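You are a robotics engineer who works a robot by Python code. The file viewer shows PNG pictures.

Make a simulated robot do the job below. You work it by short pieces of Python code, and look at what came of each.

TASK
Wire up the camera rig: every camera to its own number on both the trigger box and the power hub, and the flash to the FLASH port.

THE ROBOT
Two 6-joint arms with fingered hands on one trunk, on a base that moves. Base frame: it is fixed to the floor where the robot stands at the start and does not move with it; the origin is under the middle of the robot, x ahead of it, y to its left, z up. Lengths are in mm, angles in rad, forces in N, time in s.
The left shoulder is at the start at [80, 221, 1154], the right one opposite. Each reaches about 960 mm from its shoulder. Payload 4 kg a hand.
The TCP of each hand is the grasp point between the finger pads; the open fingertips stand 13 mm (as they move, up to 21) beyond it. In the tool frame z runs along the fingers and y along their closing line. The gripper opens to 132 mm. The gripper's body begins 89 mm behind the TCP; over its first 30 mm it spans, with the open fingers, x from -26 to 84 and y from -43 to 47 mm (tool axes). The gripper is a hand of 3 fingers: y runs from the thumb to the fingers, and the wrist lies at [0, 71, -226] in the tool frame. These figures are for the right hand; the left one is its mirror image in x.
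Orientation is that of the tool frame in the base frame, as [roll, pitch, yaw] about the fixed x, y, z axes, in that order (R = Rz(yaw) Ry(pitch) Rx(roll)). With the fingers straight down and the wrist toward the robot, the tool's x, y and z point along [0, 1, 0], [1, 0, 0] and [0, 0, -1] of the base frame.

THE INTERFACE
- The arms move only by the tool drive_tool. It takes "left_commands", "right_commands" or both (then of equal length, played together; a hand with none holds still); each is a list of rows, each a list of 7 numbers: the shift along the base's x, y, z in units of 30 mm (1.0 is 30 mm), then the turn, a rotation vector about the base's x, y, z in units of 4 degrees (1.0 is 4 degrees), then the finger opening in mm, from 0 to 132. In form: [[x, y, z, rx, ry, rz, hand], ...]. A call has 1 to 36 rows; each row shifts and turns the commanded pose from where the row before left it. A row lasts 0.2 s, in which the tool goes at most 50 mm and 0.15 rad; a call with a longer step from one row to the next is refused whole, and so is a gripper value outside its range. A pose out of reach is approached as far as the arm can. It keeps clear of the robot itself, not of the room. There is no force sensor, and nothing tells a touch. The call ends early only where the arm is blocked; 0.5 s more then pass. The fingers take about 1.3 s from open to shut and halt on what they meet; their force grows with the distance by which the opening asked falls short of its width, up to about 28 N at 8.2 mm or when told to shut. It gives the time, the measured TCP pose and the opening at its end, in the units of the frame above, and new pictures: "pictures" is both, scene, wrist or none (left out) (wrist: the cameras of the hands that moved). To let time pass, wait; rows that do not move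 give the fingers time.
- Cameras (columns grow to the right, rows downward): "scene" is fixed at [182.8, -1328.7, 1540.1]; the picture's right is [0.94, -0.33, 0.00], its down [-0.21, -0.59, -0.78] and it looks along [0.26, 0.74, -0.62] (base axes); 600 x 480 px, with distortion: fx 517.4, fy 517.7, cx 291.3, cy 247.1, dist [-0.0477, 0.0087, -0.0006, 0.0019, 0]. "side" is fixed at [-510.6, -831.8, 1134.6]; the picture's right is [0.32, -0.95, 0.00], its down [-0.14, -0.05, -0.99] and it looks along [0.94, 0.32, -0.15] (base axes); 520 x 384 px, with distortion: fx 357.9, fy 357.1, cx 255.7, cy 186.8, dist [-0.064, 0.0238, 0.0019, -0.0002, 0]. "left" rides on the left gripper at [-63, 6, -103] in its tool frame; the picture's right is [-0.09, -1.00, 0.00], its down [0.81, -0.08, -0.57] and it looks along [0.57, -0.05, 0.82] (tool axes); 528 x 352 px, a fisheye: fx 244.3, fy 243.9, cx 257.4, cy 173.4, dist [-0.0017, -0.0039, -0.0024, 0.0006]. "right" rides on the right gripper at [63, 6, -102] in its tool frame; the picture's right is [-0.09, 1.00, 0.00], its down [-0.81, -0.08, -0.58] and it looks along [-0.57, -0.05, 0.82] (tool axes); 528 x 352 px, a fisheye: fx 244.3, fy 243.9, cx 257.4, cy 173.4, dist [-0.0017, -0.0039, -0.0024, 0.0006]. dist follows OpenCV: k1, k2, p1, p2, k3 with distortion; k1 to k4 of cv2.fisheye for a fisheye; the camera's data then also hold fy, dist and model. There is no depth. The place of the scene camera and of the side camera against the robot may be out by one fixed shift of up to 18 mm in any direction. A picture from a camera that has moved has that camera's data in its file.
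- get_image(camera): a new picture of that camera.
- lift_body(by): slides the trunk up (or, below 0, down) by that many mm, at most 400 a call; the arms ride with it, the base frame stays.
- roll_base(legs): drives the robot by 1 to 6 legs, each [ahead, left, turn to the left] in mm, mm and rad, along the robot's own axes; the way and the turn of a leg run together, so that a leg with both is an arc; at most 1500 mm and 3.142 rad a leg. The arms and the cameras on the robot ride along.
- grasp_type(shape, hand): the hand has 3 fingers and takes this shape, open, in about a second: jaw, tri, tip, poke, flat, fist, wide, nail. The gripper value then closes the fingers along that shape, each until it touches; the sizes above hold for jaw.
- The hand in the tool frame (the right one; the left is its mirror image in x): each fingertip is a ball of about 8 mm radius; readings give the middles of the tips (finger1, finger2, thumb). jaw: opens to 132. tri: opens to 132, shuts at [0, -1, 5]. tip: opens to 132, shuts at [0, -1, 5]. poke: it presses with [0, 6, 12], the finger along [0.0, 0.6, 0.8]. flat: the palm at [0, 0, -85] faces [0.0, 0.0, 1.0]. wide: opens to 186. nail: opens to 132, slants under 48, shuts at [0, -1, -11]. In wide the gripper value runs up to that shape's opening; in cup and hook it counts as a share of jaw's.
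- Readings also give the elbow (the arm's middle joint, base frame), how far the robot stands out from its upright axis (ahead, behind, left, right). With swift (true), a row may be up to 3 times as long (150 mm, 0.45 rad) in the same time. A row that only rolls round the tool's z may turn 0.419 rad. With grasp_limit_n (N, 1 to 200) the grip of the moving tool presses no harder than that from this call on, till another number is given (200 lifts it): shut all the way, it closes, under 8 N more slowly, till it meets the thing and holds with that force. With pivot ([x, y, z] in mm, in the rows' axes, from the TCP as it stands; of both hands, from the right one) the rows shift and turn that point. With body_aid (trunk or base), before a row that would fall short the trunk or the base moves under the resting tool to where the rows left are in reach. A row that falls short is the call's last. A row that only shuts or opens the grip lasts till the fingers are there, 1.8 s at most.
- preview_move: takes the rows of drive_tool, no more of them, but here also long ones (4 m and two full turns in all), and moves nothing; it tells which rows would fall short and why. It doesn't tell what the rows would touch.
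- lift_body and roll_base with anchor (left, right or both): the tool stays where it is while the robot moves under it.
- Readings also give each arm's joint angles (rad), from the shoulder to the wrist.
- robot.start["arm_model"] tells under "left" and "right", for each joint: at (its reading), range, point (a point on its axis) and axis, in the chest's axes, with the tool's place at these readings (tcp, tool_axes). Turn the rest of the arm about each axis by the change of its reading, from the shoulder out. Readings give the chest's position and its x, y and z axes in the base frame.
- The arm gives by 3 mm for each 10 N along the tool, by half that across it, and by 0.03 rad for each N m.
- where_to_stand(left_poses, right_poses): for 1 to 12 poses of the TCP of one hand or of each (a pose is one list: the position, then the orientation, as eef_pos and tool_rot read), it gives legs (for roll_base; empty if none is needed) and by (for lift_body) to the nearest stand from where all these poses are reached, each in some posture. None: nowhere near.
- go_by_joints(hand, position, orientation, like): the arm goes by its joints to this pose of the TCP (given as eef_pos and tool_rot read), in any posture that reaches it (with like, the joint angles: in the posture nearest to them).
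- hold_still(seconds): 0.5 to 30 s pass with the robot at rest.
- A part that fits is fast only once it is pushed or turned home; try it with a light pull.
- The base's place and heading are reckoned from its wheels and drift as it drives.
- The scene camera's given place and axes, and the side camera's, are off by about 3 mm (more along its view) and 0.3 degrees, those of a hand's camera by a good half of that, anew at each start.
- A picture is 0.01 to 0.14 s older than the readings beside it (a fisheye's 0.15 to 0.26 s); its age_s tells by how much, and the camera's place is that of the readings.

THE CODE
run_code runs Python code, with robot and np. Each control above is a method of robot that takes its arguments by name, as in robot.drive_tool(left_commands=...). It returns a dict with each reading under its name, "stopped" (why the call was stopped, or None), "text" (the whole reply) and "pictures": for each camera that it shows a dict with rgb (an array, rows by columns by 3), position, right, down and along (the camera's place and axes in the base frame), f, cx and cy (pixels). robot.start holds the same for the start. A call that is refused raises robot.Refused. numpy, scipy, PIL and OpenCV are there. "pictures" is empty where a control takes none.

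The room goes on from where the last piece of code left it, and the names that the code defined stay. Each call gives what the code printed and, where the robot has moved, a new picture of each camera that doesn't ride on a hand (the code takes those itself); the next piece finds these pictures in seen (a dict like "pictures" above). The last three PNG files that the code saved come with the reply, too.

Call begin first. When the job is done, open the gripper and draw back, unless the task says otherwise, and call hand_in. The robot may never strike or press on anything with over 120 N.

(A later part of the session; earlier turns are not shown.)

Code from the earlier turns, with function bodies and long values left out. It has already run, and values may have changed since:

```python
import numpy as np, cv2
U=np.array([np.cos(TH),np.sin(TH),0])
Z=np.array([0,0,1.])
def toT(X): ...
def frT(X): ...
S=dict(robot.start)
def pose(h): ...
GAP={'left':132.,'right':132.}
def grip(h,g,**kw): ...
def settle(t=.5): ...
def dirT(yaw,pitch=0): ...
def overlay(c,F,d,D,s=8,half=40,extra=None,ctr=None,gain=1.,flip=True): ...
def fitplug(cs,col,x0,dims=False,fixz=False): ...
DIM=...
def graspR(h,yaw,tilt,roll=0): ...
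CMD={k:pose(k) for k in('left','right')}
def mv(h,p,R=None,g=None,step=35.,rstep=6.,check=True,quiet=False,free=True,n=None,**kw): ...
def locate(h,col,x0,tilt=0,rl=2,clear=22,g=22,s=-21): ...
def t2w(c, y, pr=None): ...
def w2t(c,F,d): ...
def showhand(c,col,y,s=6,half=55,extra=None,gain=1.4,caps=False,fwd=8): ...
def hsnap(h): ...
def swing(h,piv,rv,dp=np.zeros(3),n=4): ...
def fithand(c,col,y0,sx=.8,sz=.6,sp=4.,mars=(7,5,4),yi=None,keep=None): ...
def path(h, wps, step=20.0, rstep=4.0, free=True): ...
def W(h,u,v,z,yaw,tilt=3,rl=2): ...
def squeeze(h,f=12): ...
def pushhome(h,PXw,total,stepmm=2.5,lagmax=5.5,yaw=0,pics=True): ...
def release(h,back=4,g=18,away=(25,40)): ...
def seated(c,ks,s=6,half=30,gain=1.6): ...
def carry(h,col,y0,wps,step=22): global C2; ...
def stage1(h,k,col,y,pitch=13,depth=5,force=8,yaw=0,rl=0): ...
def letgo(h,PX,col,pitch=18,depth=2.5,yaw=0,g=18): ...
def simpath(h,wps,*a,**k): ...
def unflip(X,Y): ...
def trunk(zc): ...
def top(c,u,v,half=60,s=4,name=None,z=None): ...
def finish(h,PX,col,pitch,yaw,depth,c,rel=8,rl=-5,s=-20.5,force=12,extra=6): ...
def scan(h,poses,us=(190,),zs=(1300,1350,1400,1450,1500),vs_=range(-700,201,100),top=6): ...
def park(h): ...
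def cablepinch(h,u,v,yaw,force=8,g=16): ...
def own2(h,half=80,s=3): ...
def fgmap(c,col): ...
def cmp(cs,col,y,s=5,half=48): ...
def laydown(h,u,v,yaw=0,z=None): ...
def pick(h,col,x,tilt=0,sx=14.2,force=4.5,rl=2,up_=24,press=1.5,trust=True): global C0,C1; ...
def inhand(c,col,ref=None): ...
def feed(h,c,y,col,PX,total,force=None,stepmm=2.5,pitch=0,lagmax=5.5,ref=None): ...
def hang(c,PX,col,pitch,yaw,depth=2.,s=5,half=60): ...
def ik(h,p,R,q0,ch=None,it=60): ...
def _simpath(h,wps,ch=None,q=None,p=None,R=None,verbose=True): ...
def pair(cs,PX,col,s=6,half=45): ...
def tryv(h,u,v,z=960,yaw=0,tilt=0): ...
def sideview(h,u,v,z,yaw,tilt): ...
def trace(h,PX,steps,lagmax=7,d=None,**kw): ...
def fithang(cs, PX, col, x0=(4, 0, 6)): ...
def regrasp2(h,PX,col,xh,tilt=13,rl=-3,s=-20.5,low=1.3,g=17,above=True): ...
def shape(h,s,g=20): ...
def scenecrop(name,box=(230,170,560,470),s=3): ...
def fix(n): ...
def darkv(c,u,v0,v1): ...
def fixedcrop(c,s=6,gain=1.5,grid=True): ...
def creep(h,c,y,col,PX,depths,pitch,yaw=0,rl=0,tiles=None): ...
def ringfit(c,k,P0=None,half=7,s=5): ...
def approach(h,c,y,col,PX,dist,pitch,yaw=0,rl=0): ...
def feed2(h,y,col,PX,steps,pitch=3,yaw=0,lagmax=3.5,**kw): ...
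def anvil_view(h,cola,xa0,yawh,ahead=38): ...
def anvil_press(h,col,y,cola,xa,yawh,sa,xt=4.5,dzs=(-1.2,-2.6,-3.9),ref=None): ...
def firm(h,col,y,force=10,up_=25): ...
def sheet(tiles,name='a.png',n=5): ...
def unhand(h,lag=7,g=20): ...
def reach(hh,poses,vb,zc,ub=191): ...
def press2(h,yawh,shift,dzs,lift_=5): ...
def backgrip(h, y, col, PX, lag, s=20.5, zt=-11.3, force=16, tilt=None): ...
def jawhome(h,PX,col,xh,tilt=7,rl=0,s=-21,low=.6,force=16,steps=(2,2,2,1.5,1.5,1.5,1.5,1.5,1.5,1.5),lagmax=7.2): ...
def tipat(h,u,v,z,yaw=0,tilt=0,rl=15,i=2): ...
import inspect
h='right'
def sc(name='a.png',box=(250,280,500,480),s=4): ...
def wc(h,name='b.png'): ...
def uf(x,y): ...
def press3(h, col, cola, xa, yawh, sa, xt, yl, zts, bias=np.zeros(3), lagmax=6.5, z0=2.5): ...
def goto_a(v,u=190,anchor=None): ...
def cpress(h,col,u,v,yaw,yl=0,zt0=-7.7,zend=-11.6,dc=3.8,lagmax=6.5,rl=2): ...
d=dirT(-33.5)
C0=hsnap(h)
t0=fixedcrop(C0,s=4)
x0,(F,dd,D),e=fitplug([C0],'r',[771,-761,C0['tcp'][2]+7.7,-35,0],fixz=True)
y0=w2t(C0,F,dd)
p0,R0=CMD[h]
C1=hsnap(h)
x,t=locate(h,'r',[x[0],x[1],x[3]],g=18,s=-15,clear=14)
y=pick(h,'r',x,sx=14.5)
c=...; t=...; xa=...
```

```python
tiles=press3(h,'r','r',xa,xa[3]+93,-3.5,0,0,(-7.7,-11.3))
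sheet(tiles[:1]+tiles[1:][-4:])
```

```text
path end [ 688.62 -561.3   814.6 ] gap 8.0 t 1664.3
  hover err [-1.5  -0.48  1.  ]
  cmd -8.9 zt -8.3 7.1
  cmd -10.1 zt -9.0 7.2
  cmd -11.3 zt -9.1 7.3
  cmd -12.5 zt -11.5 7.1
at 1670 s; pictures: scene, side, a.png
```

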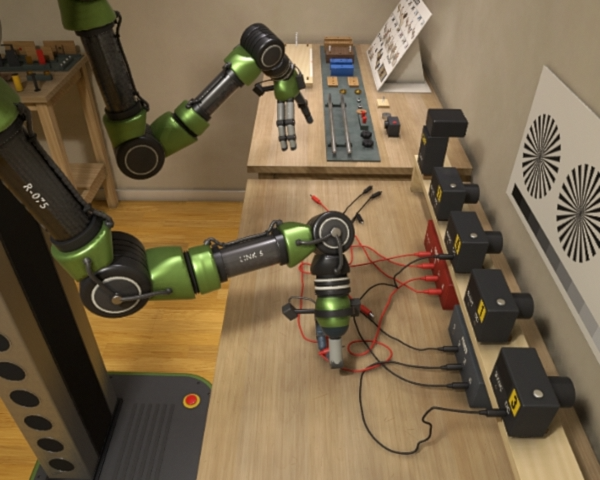

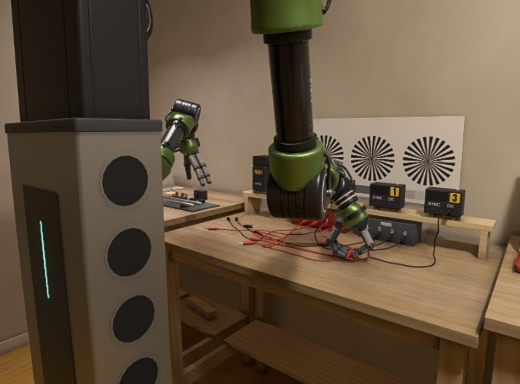

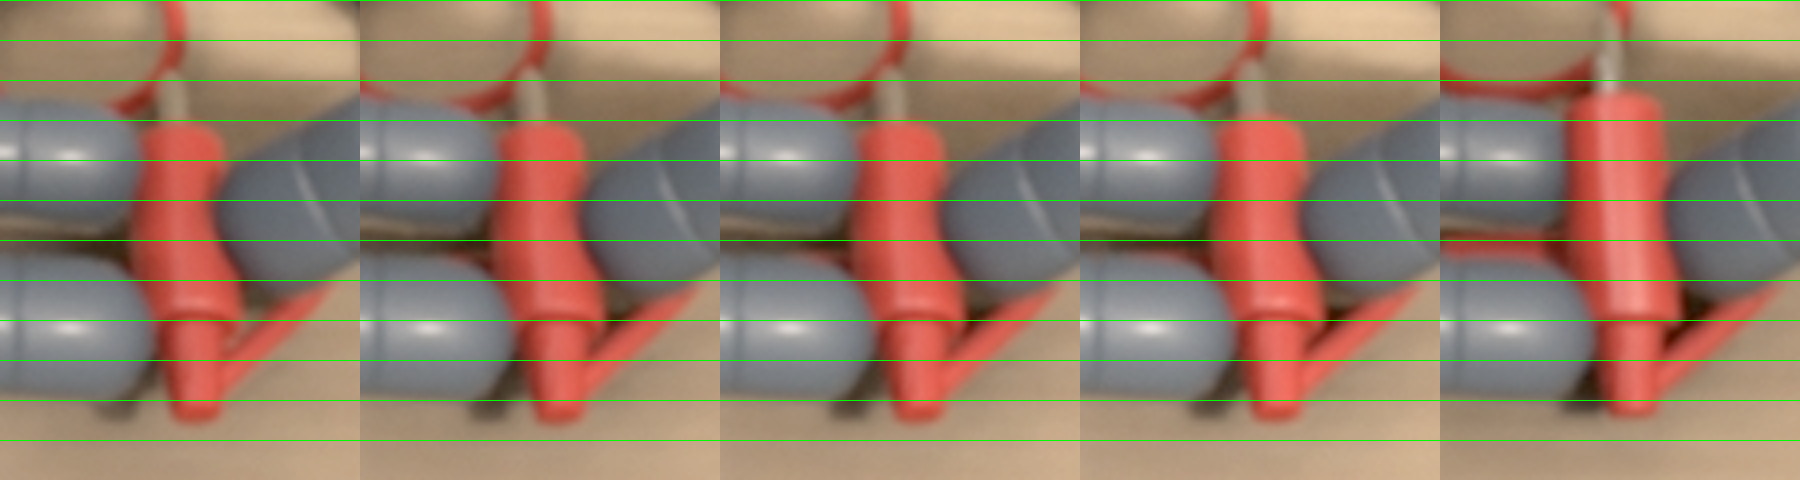

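```python
p0,R0=CMD[h];mv(h,p0+Z*2,R0,step=2,free=False,quiet=True);grip(h,0,grasp_limit_n=3);mv(h,p0+Z*10,R0,step=4,free=False,quiet=True)
tiles=press3(h,'r','r',xa,xa[3]+102,-3.5,5,0,(-9,-11.0))
sheet(tiles[:1]+tiles[1:][-4:])
```

```text
path end [ 693.94 -558.98  810.8 ] gap 6.8 t 1673.5
  hover err [-0.85  0.45 -1.4 ]
  cmd -10.2 zt -10.7 6.8
  cmd -11.4 zt -10.8 6.8
  cmd -12.6 zt -12.7 6.9
at 1679 s; pictures: scene, side, a.png
```

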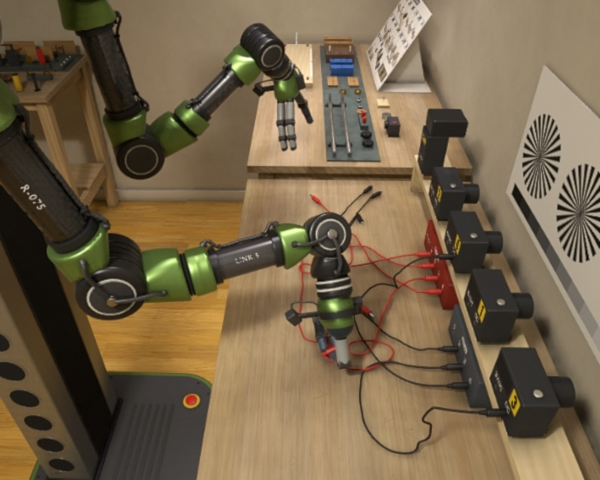

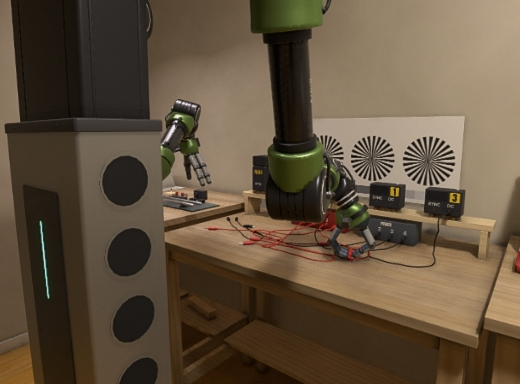

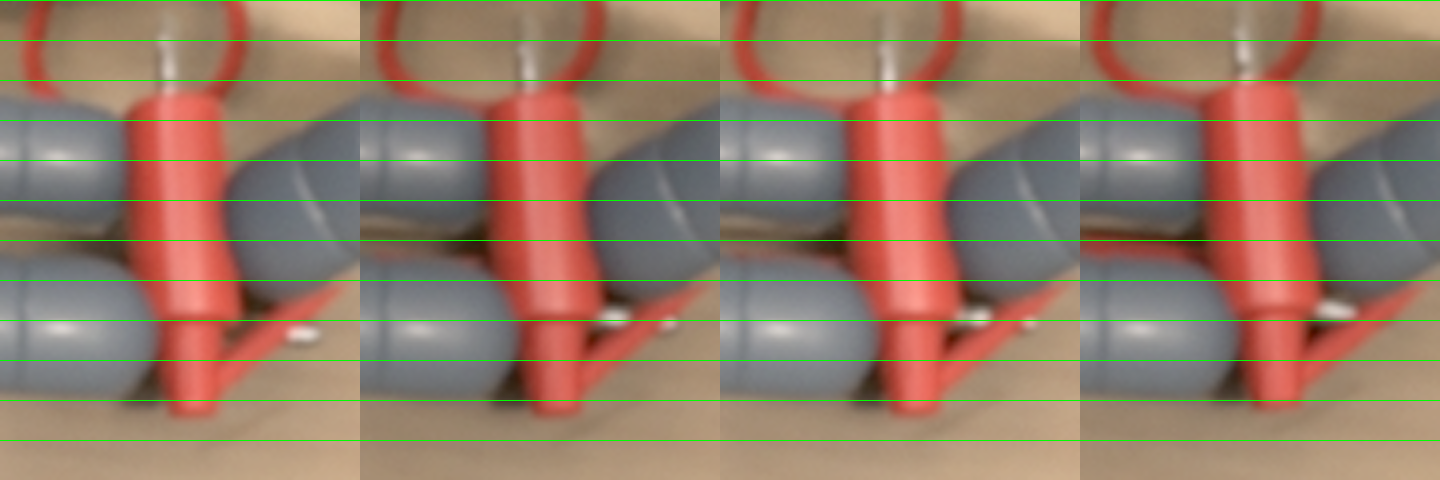

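```python
p0,R0=CMD[h];mv(h,p0+Z*1.5,R0,step=2,free=False,quiet=True);grip(h,0,grasp_limit_n=4);mv(h,p0+Z*22,R0,step=5,quiet=True)
R=graspR(h,5,30,1)
mv(h,frT([690,-622,822]),R,step=10,rstep=5,quiet=True);settle();c=hsnap(h)
y1,e=fithand(c,'r',[-14.3,0,-15,0,-15],sx=.5,sz=3,sp=6);print(y1,e,S[h+'_finger_gap'],S[h+'_fingertips'])
sheet([showhand(c,'r',y1,s=4,half=60),fixedcrop(c,s=4)]);c=wc(h)
```

```text
[-13.44   1.92 -20.79   3.81 -33.23] 0.43095207040967815 7.0 [[11.9, 10.8, -11.5], [-12.4, 11.0, -11.1], [0.2, -12.2, -12.6]]
at 1683 s; pictures: scene, side, a.png, b.png
```

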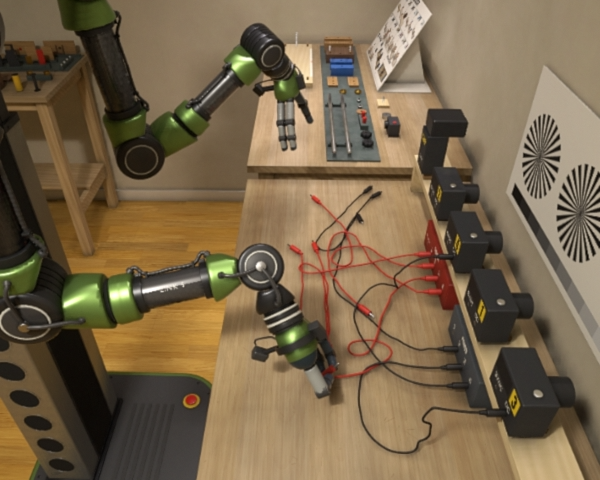

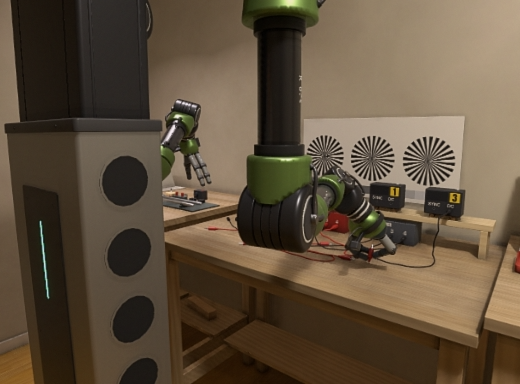

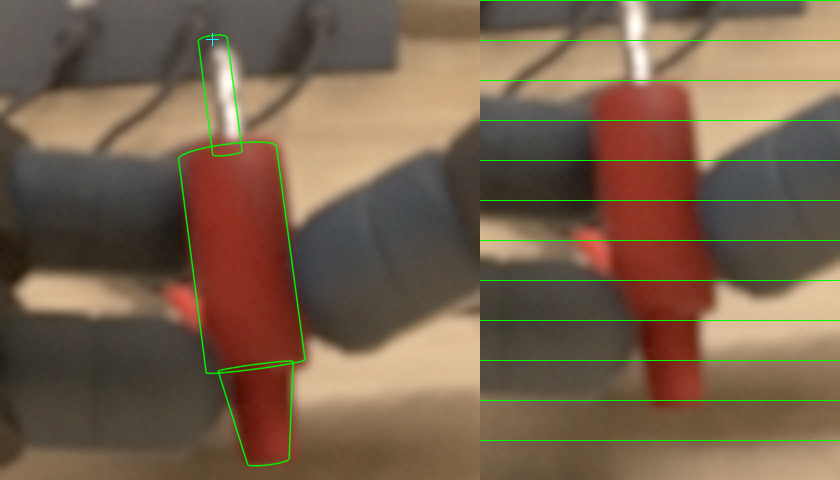

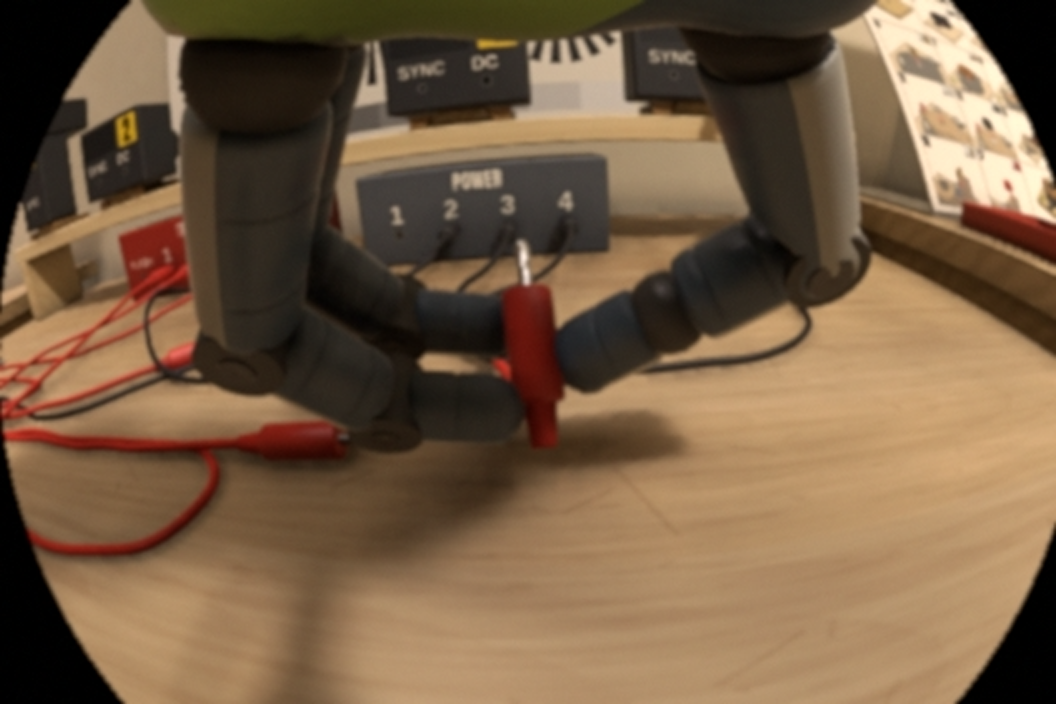

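```python
def tailrock(h,col,y,u,v,yaw,th0,ths,force=1.5,rl=1):
    R=graspR(h,yaw,th0,rl);F,d=t2w({'h':h},y,(np.zeros(3),R));D=DIM[col]
    T=F-d*(D['Lb']+D['Lr']);low=T[2]-D['r2']*np.sqrt(1-d[2]**2)
    p=frT([u,v,801.3-low]);path(h,[(p+Z*8,R),(p+Z*1.5,R)],step=6,rstep=5,free=False);settle()
    e=pose(h)[0]-p-Z*1.5;print('  err',toT(e));tiles=[fixedcrop(hsnap(h),s=4)]
    mv(h,p-Z*e[2]*.6,R,step=2,free=False,quiet=True,grasp_limit_n=force);th=th0
    for t in ths:
        p0,R0=CMD[h];piv=p0+R0@np.array([0,0,-12.2])
        swing(h,piv,np.cross(dirT(yaw),Z)*(t-th),n=max(2,int(abs(t-th)/2.5)));th=t;settle();tiles.append(fixedcrop(hsnap(h),s=4))
    return tiles
tiles=tailrock(h,'r',np.array([-13.8,1,-20,2,-31]),688,-622,5,5,(15,25,33))
sheet(tiles)
```

```text
path end [ 687.11 -622.66  806.  ] gap 7.0 t 1685.3
  err [ 0.79 -0.56 -0.61]
swing err [0.21 0.36 0.36] 6.3
swing err [-0.79 -0.19  0.93] 6.3
swing err [-0.25  0.55 -0.3 ] 6.3
at 1692 s; pictures: scene, side, a.png
```

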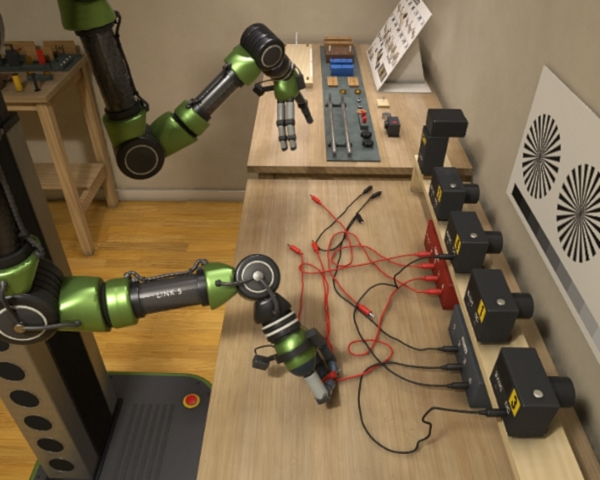

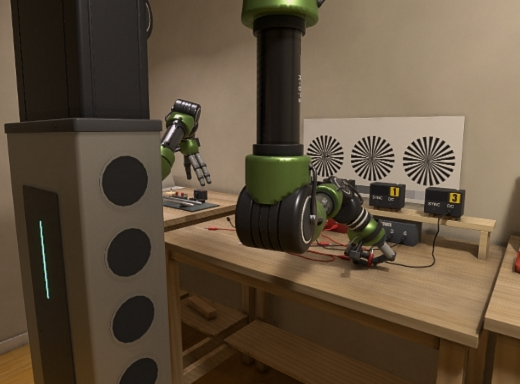

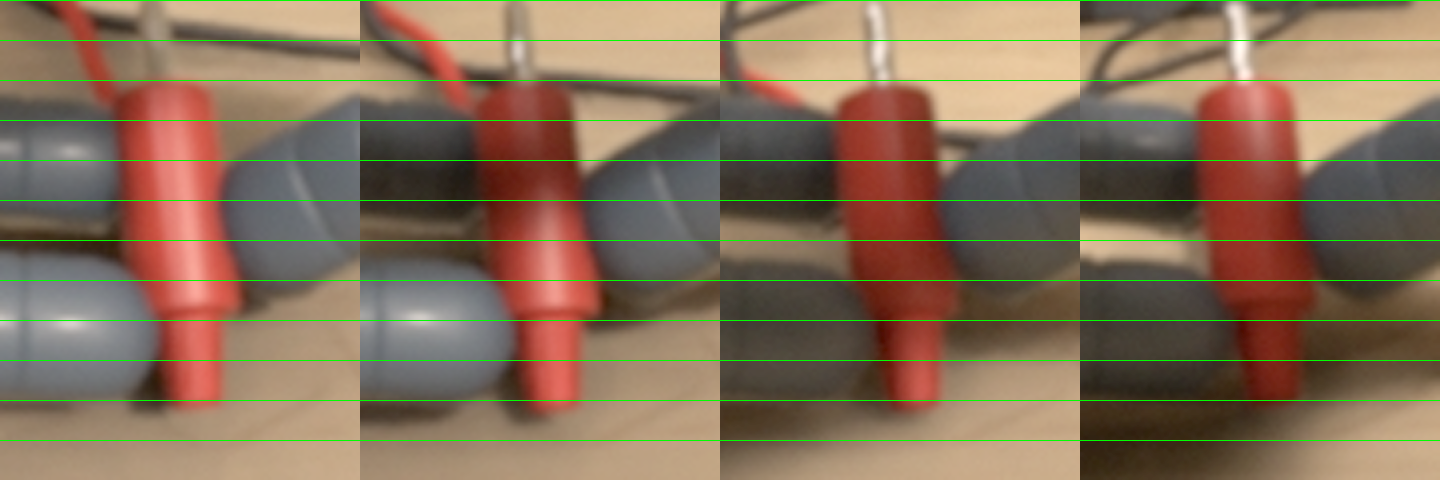

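```python
c=hsnap(h);print(toT(c['tcp']),S[h+'_fingertips'],[toT(c['tcp']+c['R']@np.array(t))[2] for t in S[h+'_fingertips']])
ts=[]
for p_ in (-5,-30):
    y1,e=fithand(c,'r',[-15,1,-15,2,p_],sx=2,sz=3,sp=12);F,d=t2w(c,y1);print(y1,e,'tail z',(F-d*36.5)[2]);ts.append(showhand(c,'r',y1,s=5,half=60,gain=2))
ts.append(overlay(c,None,U,DIM['r'],s=5,half=60,gain=2,ctr=F-d*10));sheet(ts)
s_=sc('b.png',box=(290,350,370,420),s=9)
```

```text
[ 692.88 -621.16  805.57] [[12.4, 12.0, -10.0], [-11.9, 11.2, -10.0], [-0.6, -12.4, -11.7]] [np.float64(807.3737312507615), np.float64(820.5322443800555), np.float64(815.6002371344964)]
[-13.8    1.23 -19.47   1.9  -24.33] 0.511870085392171 tail z 798.759791326839
[-12.56   1.45 -21.69   3.03 -34.32] 0.5397659977903783 tail z 796.9897534093848
at 1692 s; pictures: a.png, b.png
```

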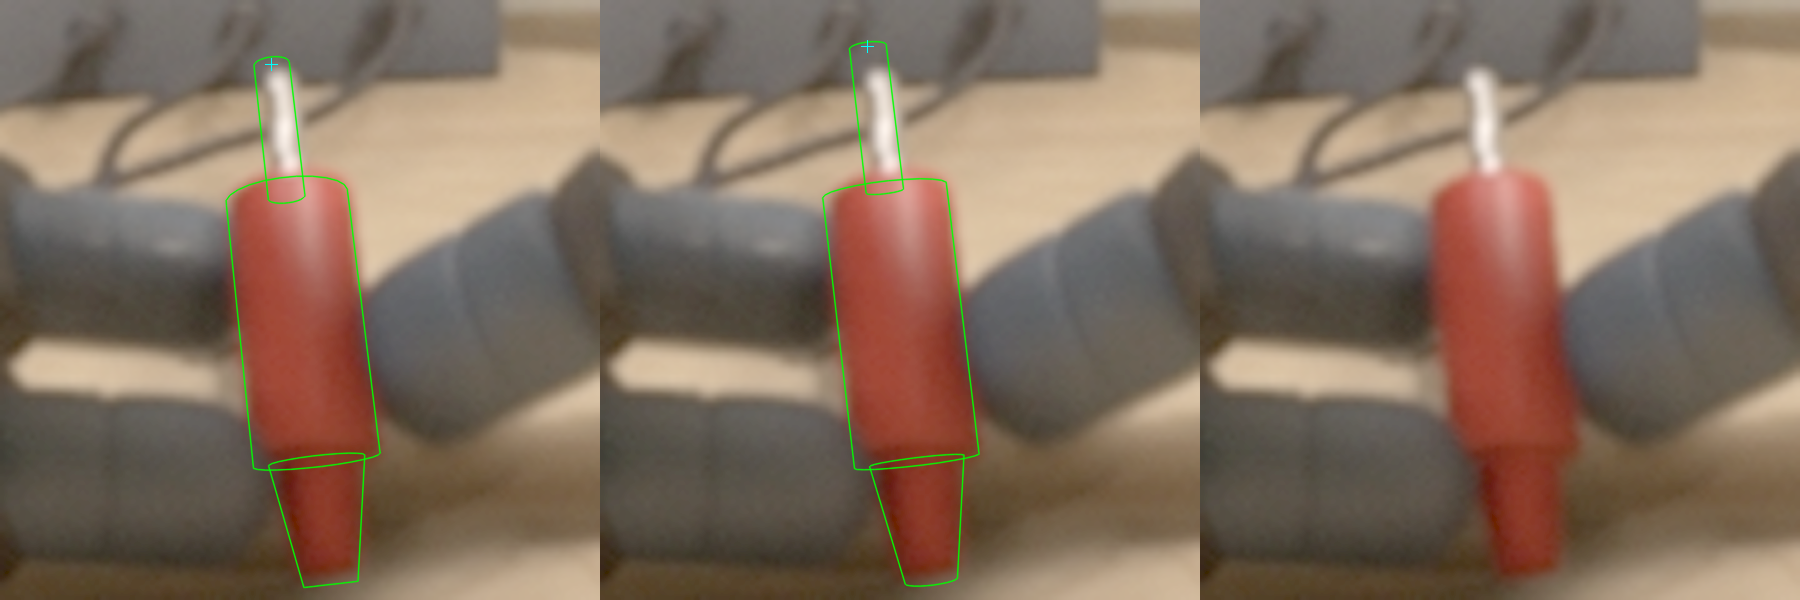

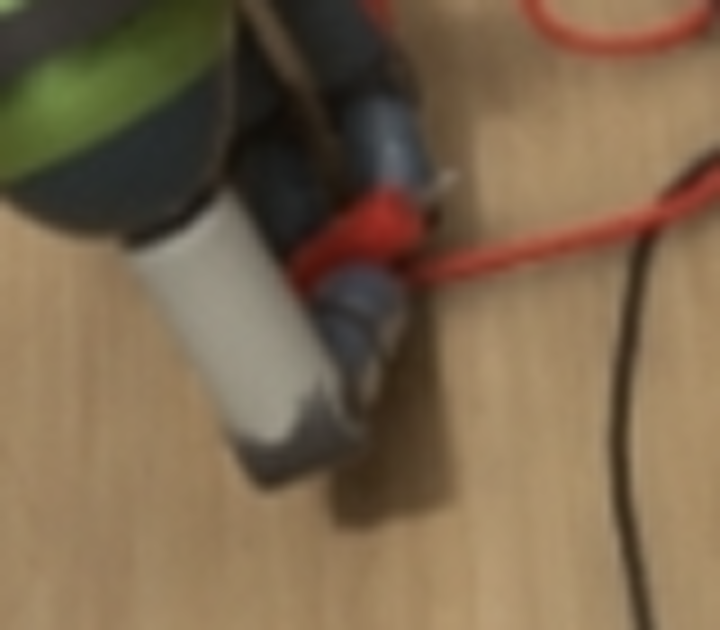

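```python
def scv(X,half=22,s=10,F=None,d=None,col='r'):
    s_=fix('scene');return overlay(s_,F,d if d is not None else U,DIM[col],s=s,half=half,ctr=X,gain=1.3)
p0,R0=CMD[h];piv=p0+R0@np.array([0,0,-12.2])
swing(h,piv,dirT(5,40)*18,n=6);settle();c=hsnap(h)
tz=lambda c:[round(float(toT(c['tcp']+c['R']@np.array(t))[2]),1) for t in S[h+'_fingertips']]
print(tz(c));tiles=[fixedcrop(c,s=4)];t2=[scv(piv)]
for dz in (1.2,1.2):
    p0,R0=CMD[h];mv(h,p0-Z*dz+dirT(5)*dz*.6,R0,step=1.5,free=False,quiet=True);settle();c=hsnap(h);print(tz(c),toT(c['tcp']-CMD[h][0]));tiles.append(fixedcrop(c,s=4));t2.append(scv(piv))
sheet(tiles);sheet(t2,'b.png')
```

```text
swing err [0.05 0.33 0.1 ] 6.3
[811.2, 824.2, 813.6]
[808.9, 821.9, 811.3] [-0.04 -1.05 -0.55]
[809.3, 821.6, 810.8] [-0.41 -0.87  0.35]
at 1696 s; pictures: scene, side, a.png, b.png
```

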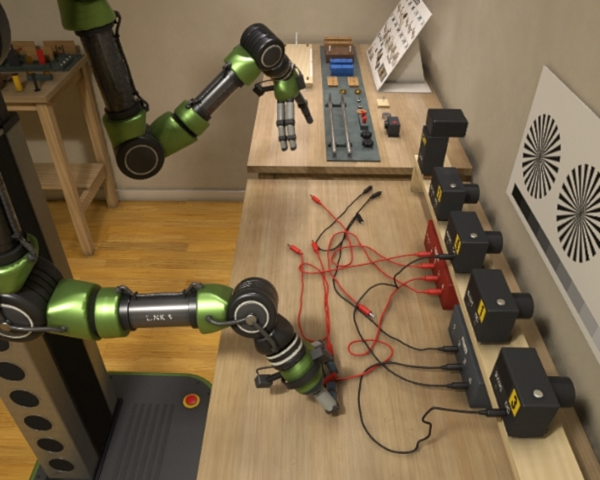

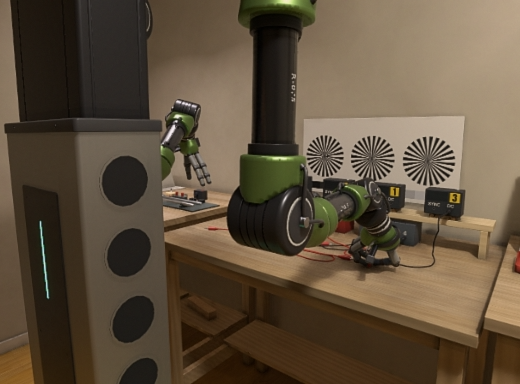

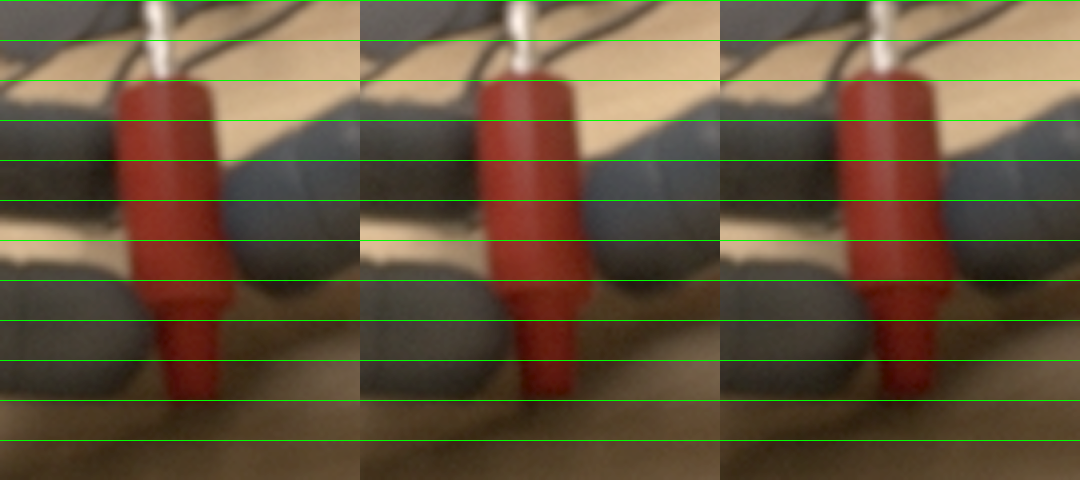

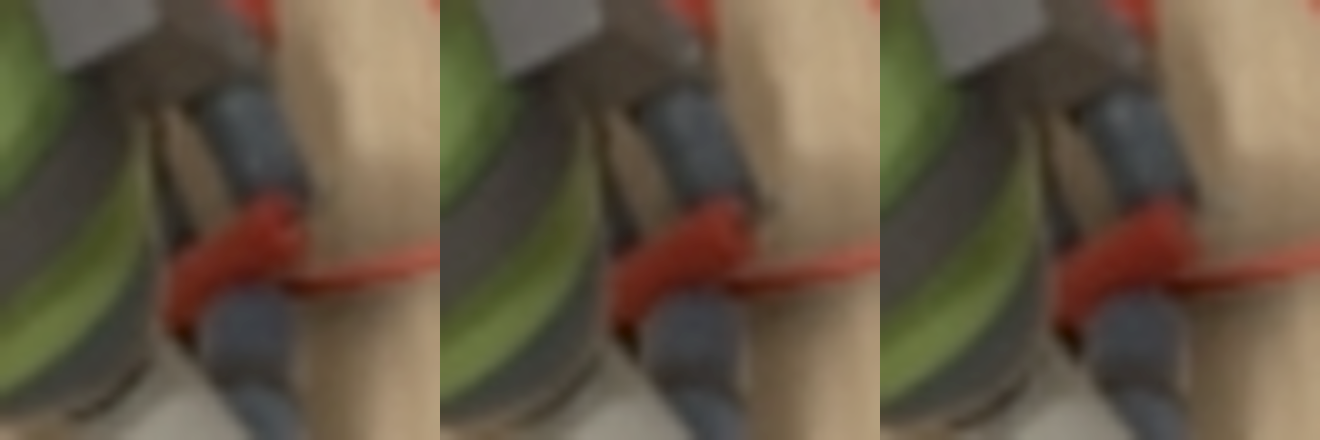

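```python
grip(h,0,grasp_limit_n=4);p0,R0=CMD[h];mv(h,p0+Z*15,R0,step=5,quiet=True);grip(h,0,grasp_limit_n=8)
mv(h,frT([735,-650,850]),graspR(h,0,0,0),step=8,rstep=5,quiet=True);settle();c=hsnap(h);print(S[h+'_finger_gap'],S[h+'_fingertips'])
ts=[]
for p_ in (0,-15):
    y1,e=fithand(c,'r',[-17,1,-14,2,p_],sx=2,sz=3,sp=12);F,d=t2w(c,y1);print(y1,e);ts.append(showhand(c,'r',y1,s=4,half=60,gain=1.3))
sheet(ts+[fixedcrop(c,s=4)]);sheet([scv(F-d*10),scv(F-d*10,F=F,d=d)],'b.png')
```

```text
6.5 [[12.4, 11.4, -10.6], [-11.9, 9.3, -11.0], [-0.5, -11.7, -13.3]]
[-14.66   0.09 -22.25  -2.9  -23.61] 0.46360501971925216
[-10.3    0.69 -28.21  -1.12 -48.18] 0.5021552906208104
at 1703 s; pictures: scene, side, a.png, b.png
```

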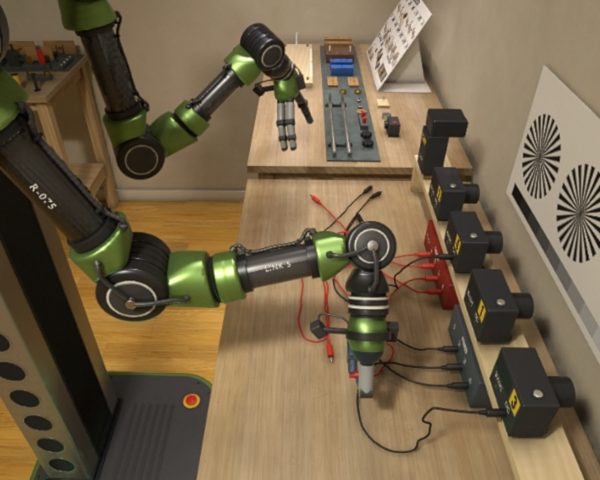

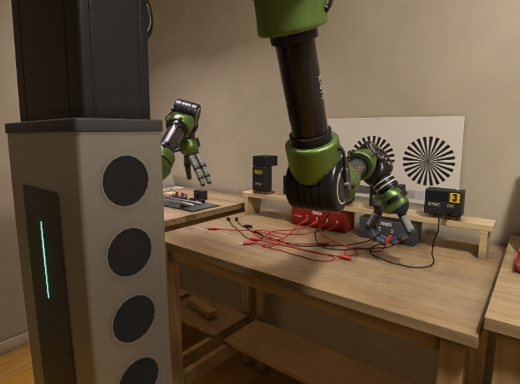

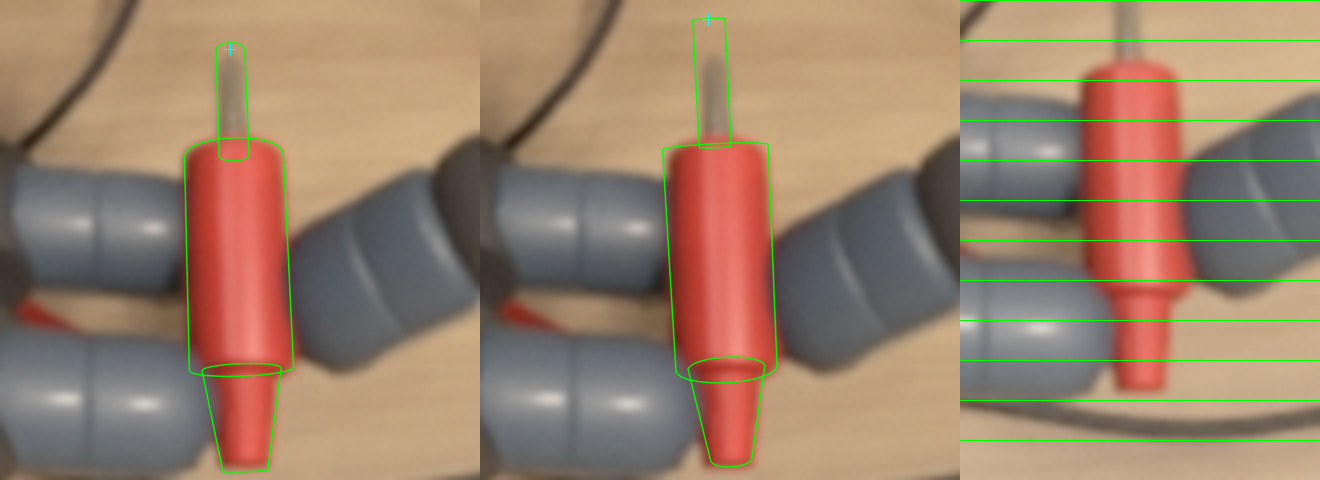

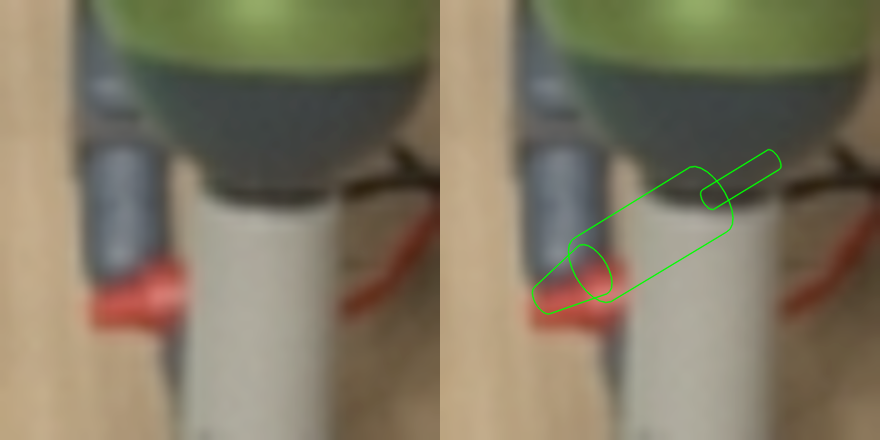

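```python
mv(h,frT([785,-712,830]),graspR(h,-20,0,2),step=12,quiet=True)
laydown(h,785,-712,-20,z=801.5)
GAP[h]=18.
x,t=locate(h,'r',[800,-718,-22],g=18,s=-15,clear=14)
settle(2);x,t=locate(h,'r',[x[0],x[1],x[3]],g=18,s=-15,clear=14)
c=hsnap(h);sheet([t,cv2.resize(top(c,780,-710,half=45,s=4),(360,360))])
```

```text
path end [ 784.64 -711.31  802.3 ] gap 6.4 t 1706.5
plug [ 805.19 -716.41  806.7   -25.49   -0.07] 0.53
plug [ 804.04 -715.93  806.67  -25.11   -0.12] 0.51
at 1713 s; pictures: scene, side, a.png
```

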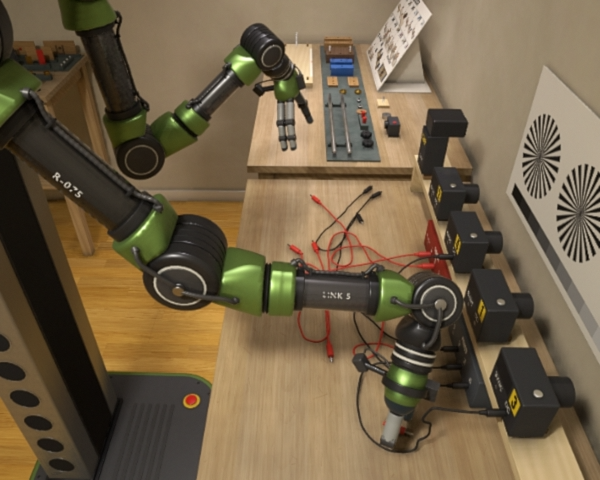

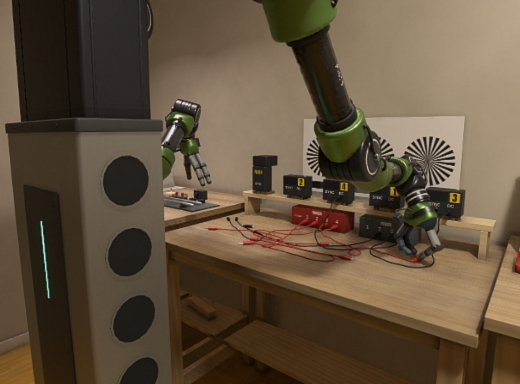

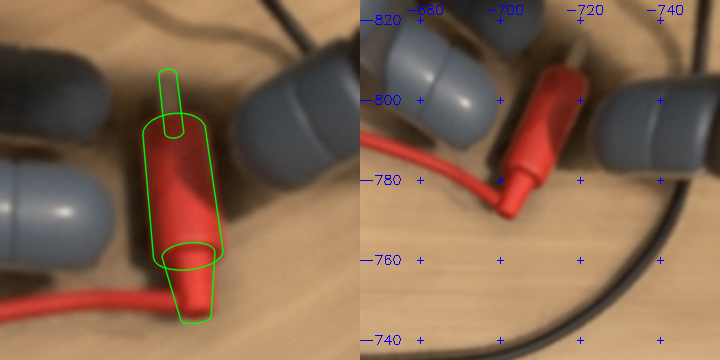

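```python
y=pick(h,'r',x,sx=14.0);REF=(C1,y)
if S[h+'_finger_gap']>5:
    path(h,[W(h,770,-680,845,-10,0,1),W(h,735,-590,850,5,0,1)],step=10)
    xa,t,c=anvil_view(h,'r',[690,-563,-86],10)
    sheet([t,fixedcrop(c,s=4),fixedcrop(C1,s=4)],'b.png')
```

```text
right at [ 790.72 -709.03  798.5 ] err [-0.63 -0.2   2.12] [-0.22  0.11 -0.27] gap 18.3 t 1714.8
[[11.9, 17.0, -11.1], [-12.1, 16.6, -9.4], [0.8, -18.6, -12.6]]
before closing [-16.05  -1.06  -7.73  -0.55   0.33] 0.59
in hand [-17.5   -0.63  -2.05   0.06  15.65] 0.50 0.1
at 1718 s; pictures: scene, side, a.png
```

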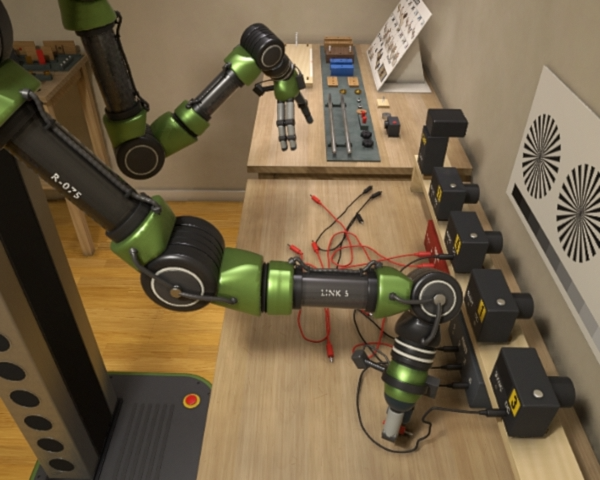

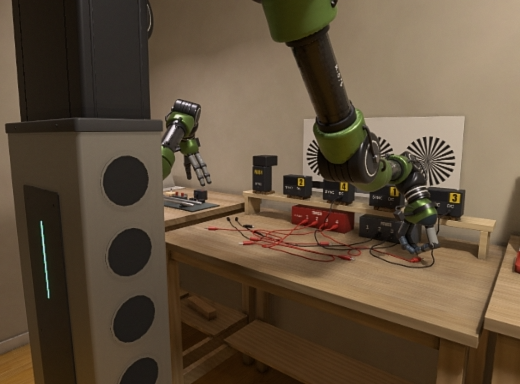

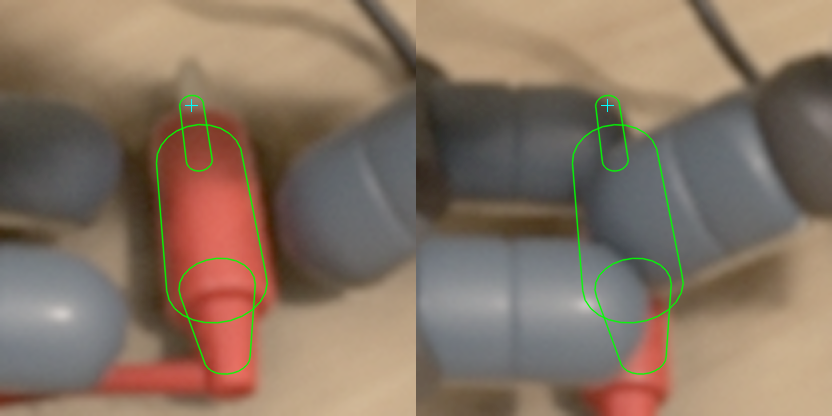

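```python
src=inspect.getsource(pick).replace("e>.45","e>.68")
exec(src)
GAP[h]=18.;grip(h,18,grasp_limit_n=200)
x,t=locate(h,'r',[804,-716,-25],g=18,s=-15,clear=14)
x,t=locate(h,'r',[x[0],x[1],x[3]],g=18,s=-15,clear=14)
sheet([t],'b.png')
y=pick(h,'r',x,sx=13.8);REF=(C1,y)
```

```text
plug [ 803.54 -716.34  806.71  -28.9    -0.12] 0.52
plug [ 803.78 -716.33  806.69  -28.7    -0.23] 0.51
right at [ 790.86 -709.4   799.9 ] err [-0.87 -0.86  3.52] [-0.13 -0.32 -0.01] gap 18.3 t 1722.5
[[12.5, 17.4, -11.0], [-12.4, 16.9, -9.5], [0.2, -18.8, -11.4]]
before closing [-14.06  -0.22  -7.73  -0.06   0.48] 0.58
in hand [-12.45  -0.89 -10.13  -2.73  -2.04] 0.58 9.3
at 1725 s; pictures: scene, side, b.png, a.png
```

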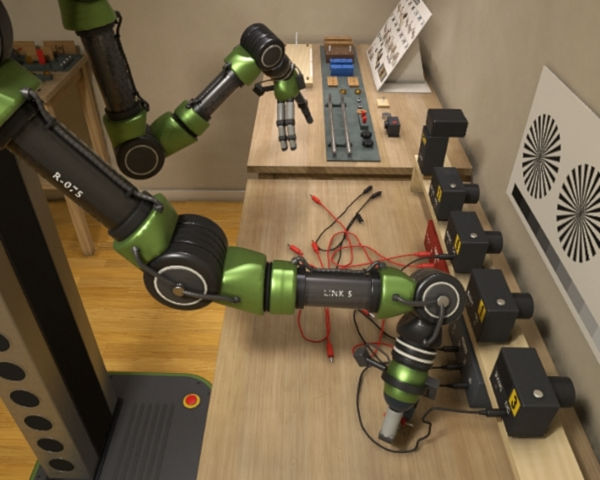

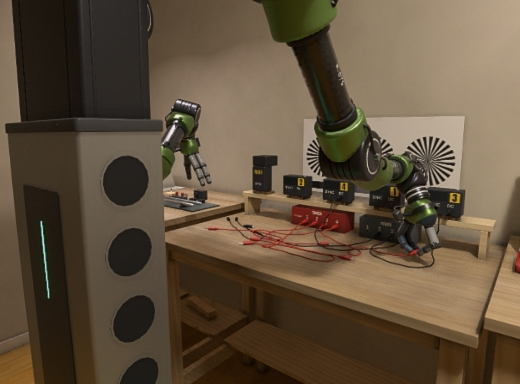

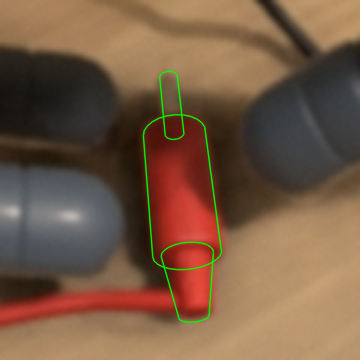

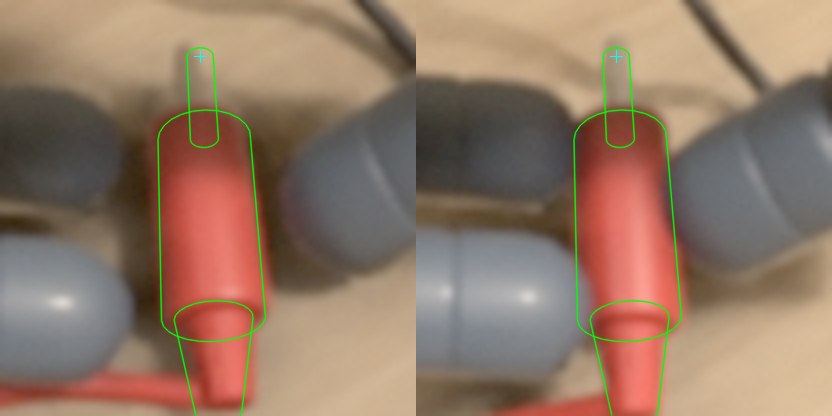

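```python
print(S[h+'_fingertips'])
path(h,[W(h,770,-680,845,-10,0,1),W(h,735,-590,850,5,0,1)],step=10)
xa,t,c=anvil_view(h,'r',[690,-563,-86],10)
sheet([t,fixedcrop(c,s=4),fixedcrop(C1,s=4),fixedcrop(C0,s=4)],'b.png');print(S[h+'_fingertips'])
```

```text
[[12.0, 12.2, -12.0], [-12.6, 11.0, -10.7], [-0.1, -13.5, -11.9]]
path end [ 735.21 -590.05  850.6 ] gap 9.3 t 1728.8
anvil [ 692.38 -564.37  807.11  -86.01    0.03] 0.26 gap 9.3
[[12.0, 12.2, -12.0], [-12.6, 11.0, -10.7], [-0.1, -13.5, -11.9]]
at 1731 s; pictures: scene, side, b.png
```

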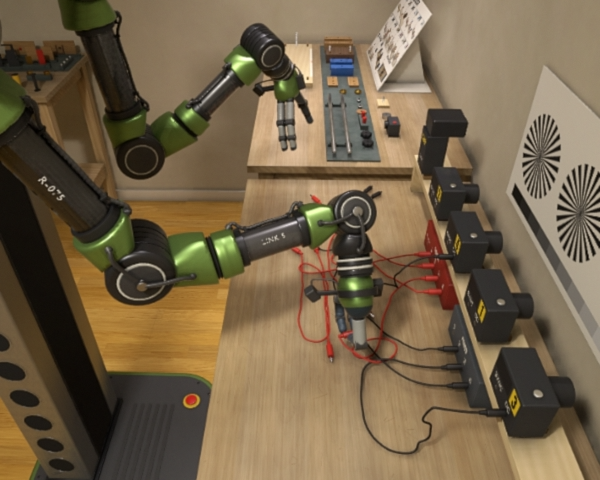

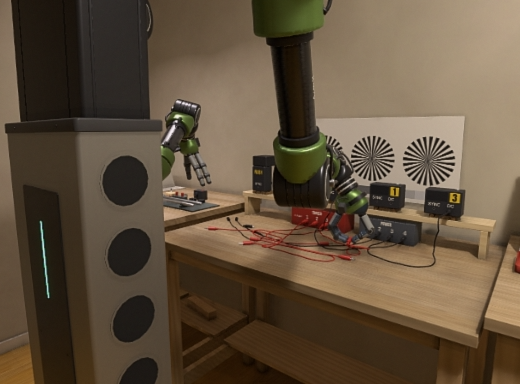

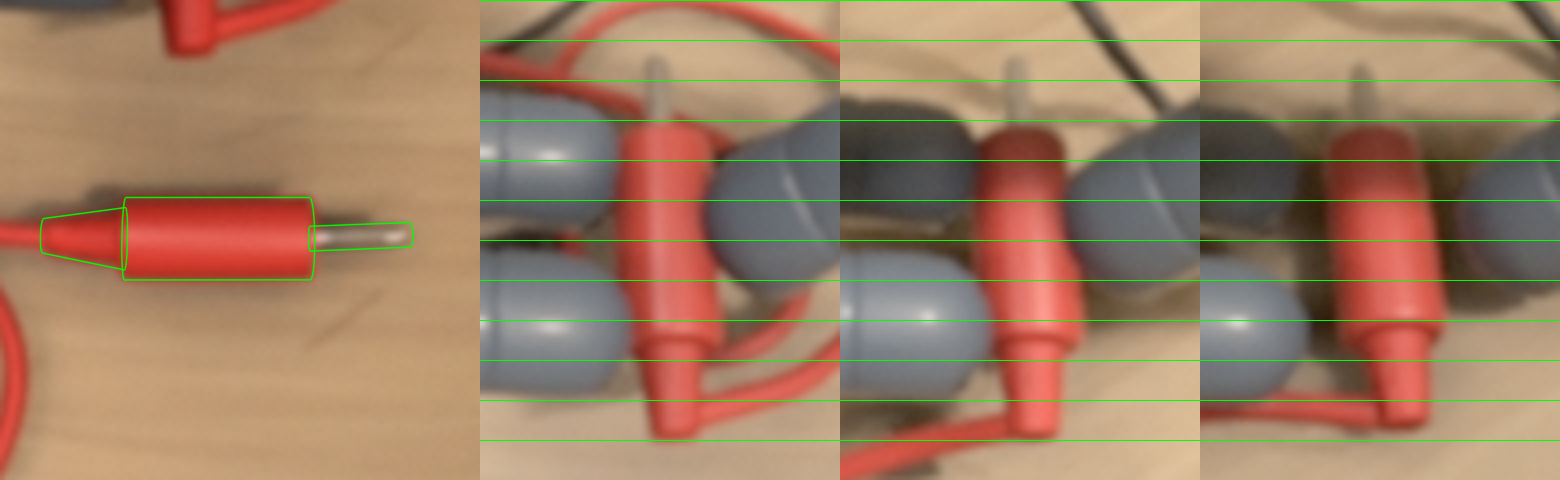

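```python
tiles=press3(h,'r','r',xa,xa[3]+99,-3.5,3.2,-.5,(-8.6,-10.6))
sheet(tiles[:1]+tiles[1:][-4:])
```

```text
path end [ 694.72 -559.33  812.4 ] gap 9.3 t 1732.4
  hover err [-0.29  0.22 -0.31]
  cmd -9.8 zt -9.5 9.3
  cmd -11.0 zt -9.7 9.3
  cmd -12.2 zt -10.5 9.3
  cmd -13.4 zt -12.1 9.4
at 1738 s; pictures: scene, side, a.png
```

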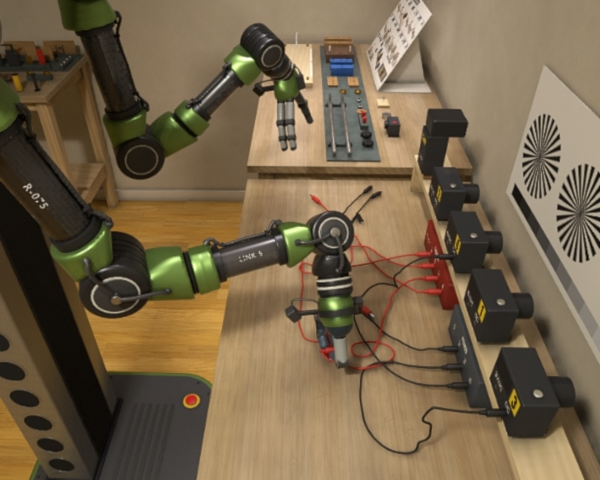

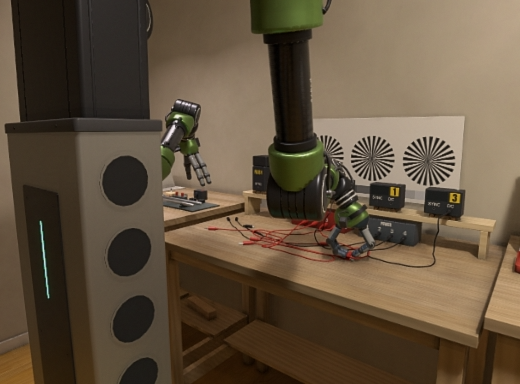

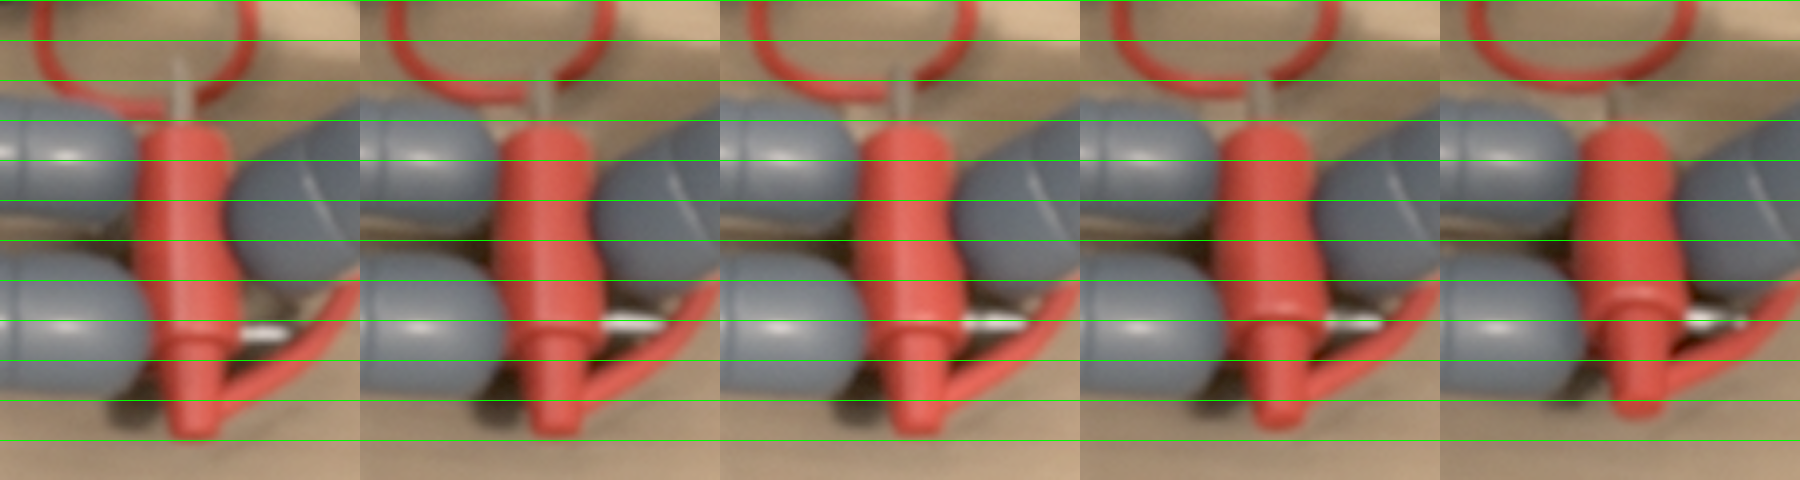

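```python
p0,R0=CMD[h];mv(h,p0+Z*1.5,R0,step=2,free=False,quiet=True);grip(h,0,grasp_limit_n=4);mv(h,p0+Z*12,R0,step=4,free=False,quiet=True)
tiles=press3(h,'r','r',xa,xa[3]+86,-3.5,-2.5,-.3,(-10.6,-11.5),lagmax=3)
sheet(tiles[:1]+tiles[1:][-4:])
```

```text
path end [ 690.31 -559.82  811.8 ] gap 8.3 t 1742.3
  hover err [0.71 0.48 1.09]
  cmd -11.8 zt -10.8 8.8
  cmd -13.0 zt -12.3 8.8
at 1746 s; pictures: scene, side, a.png
```

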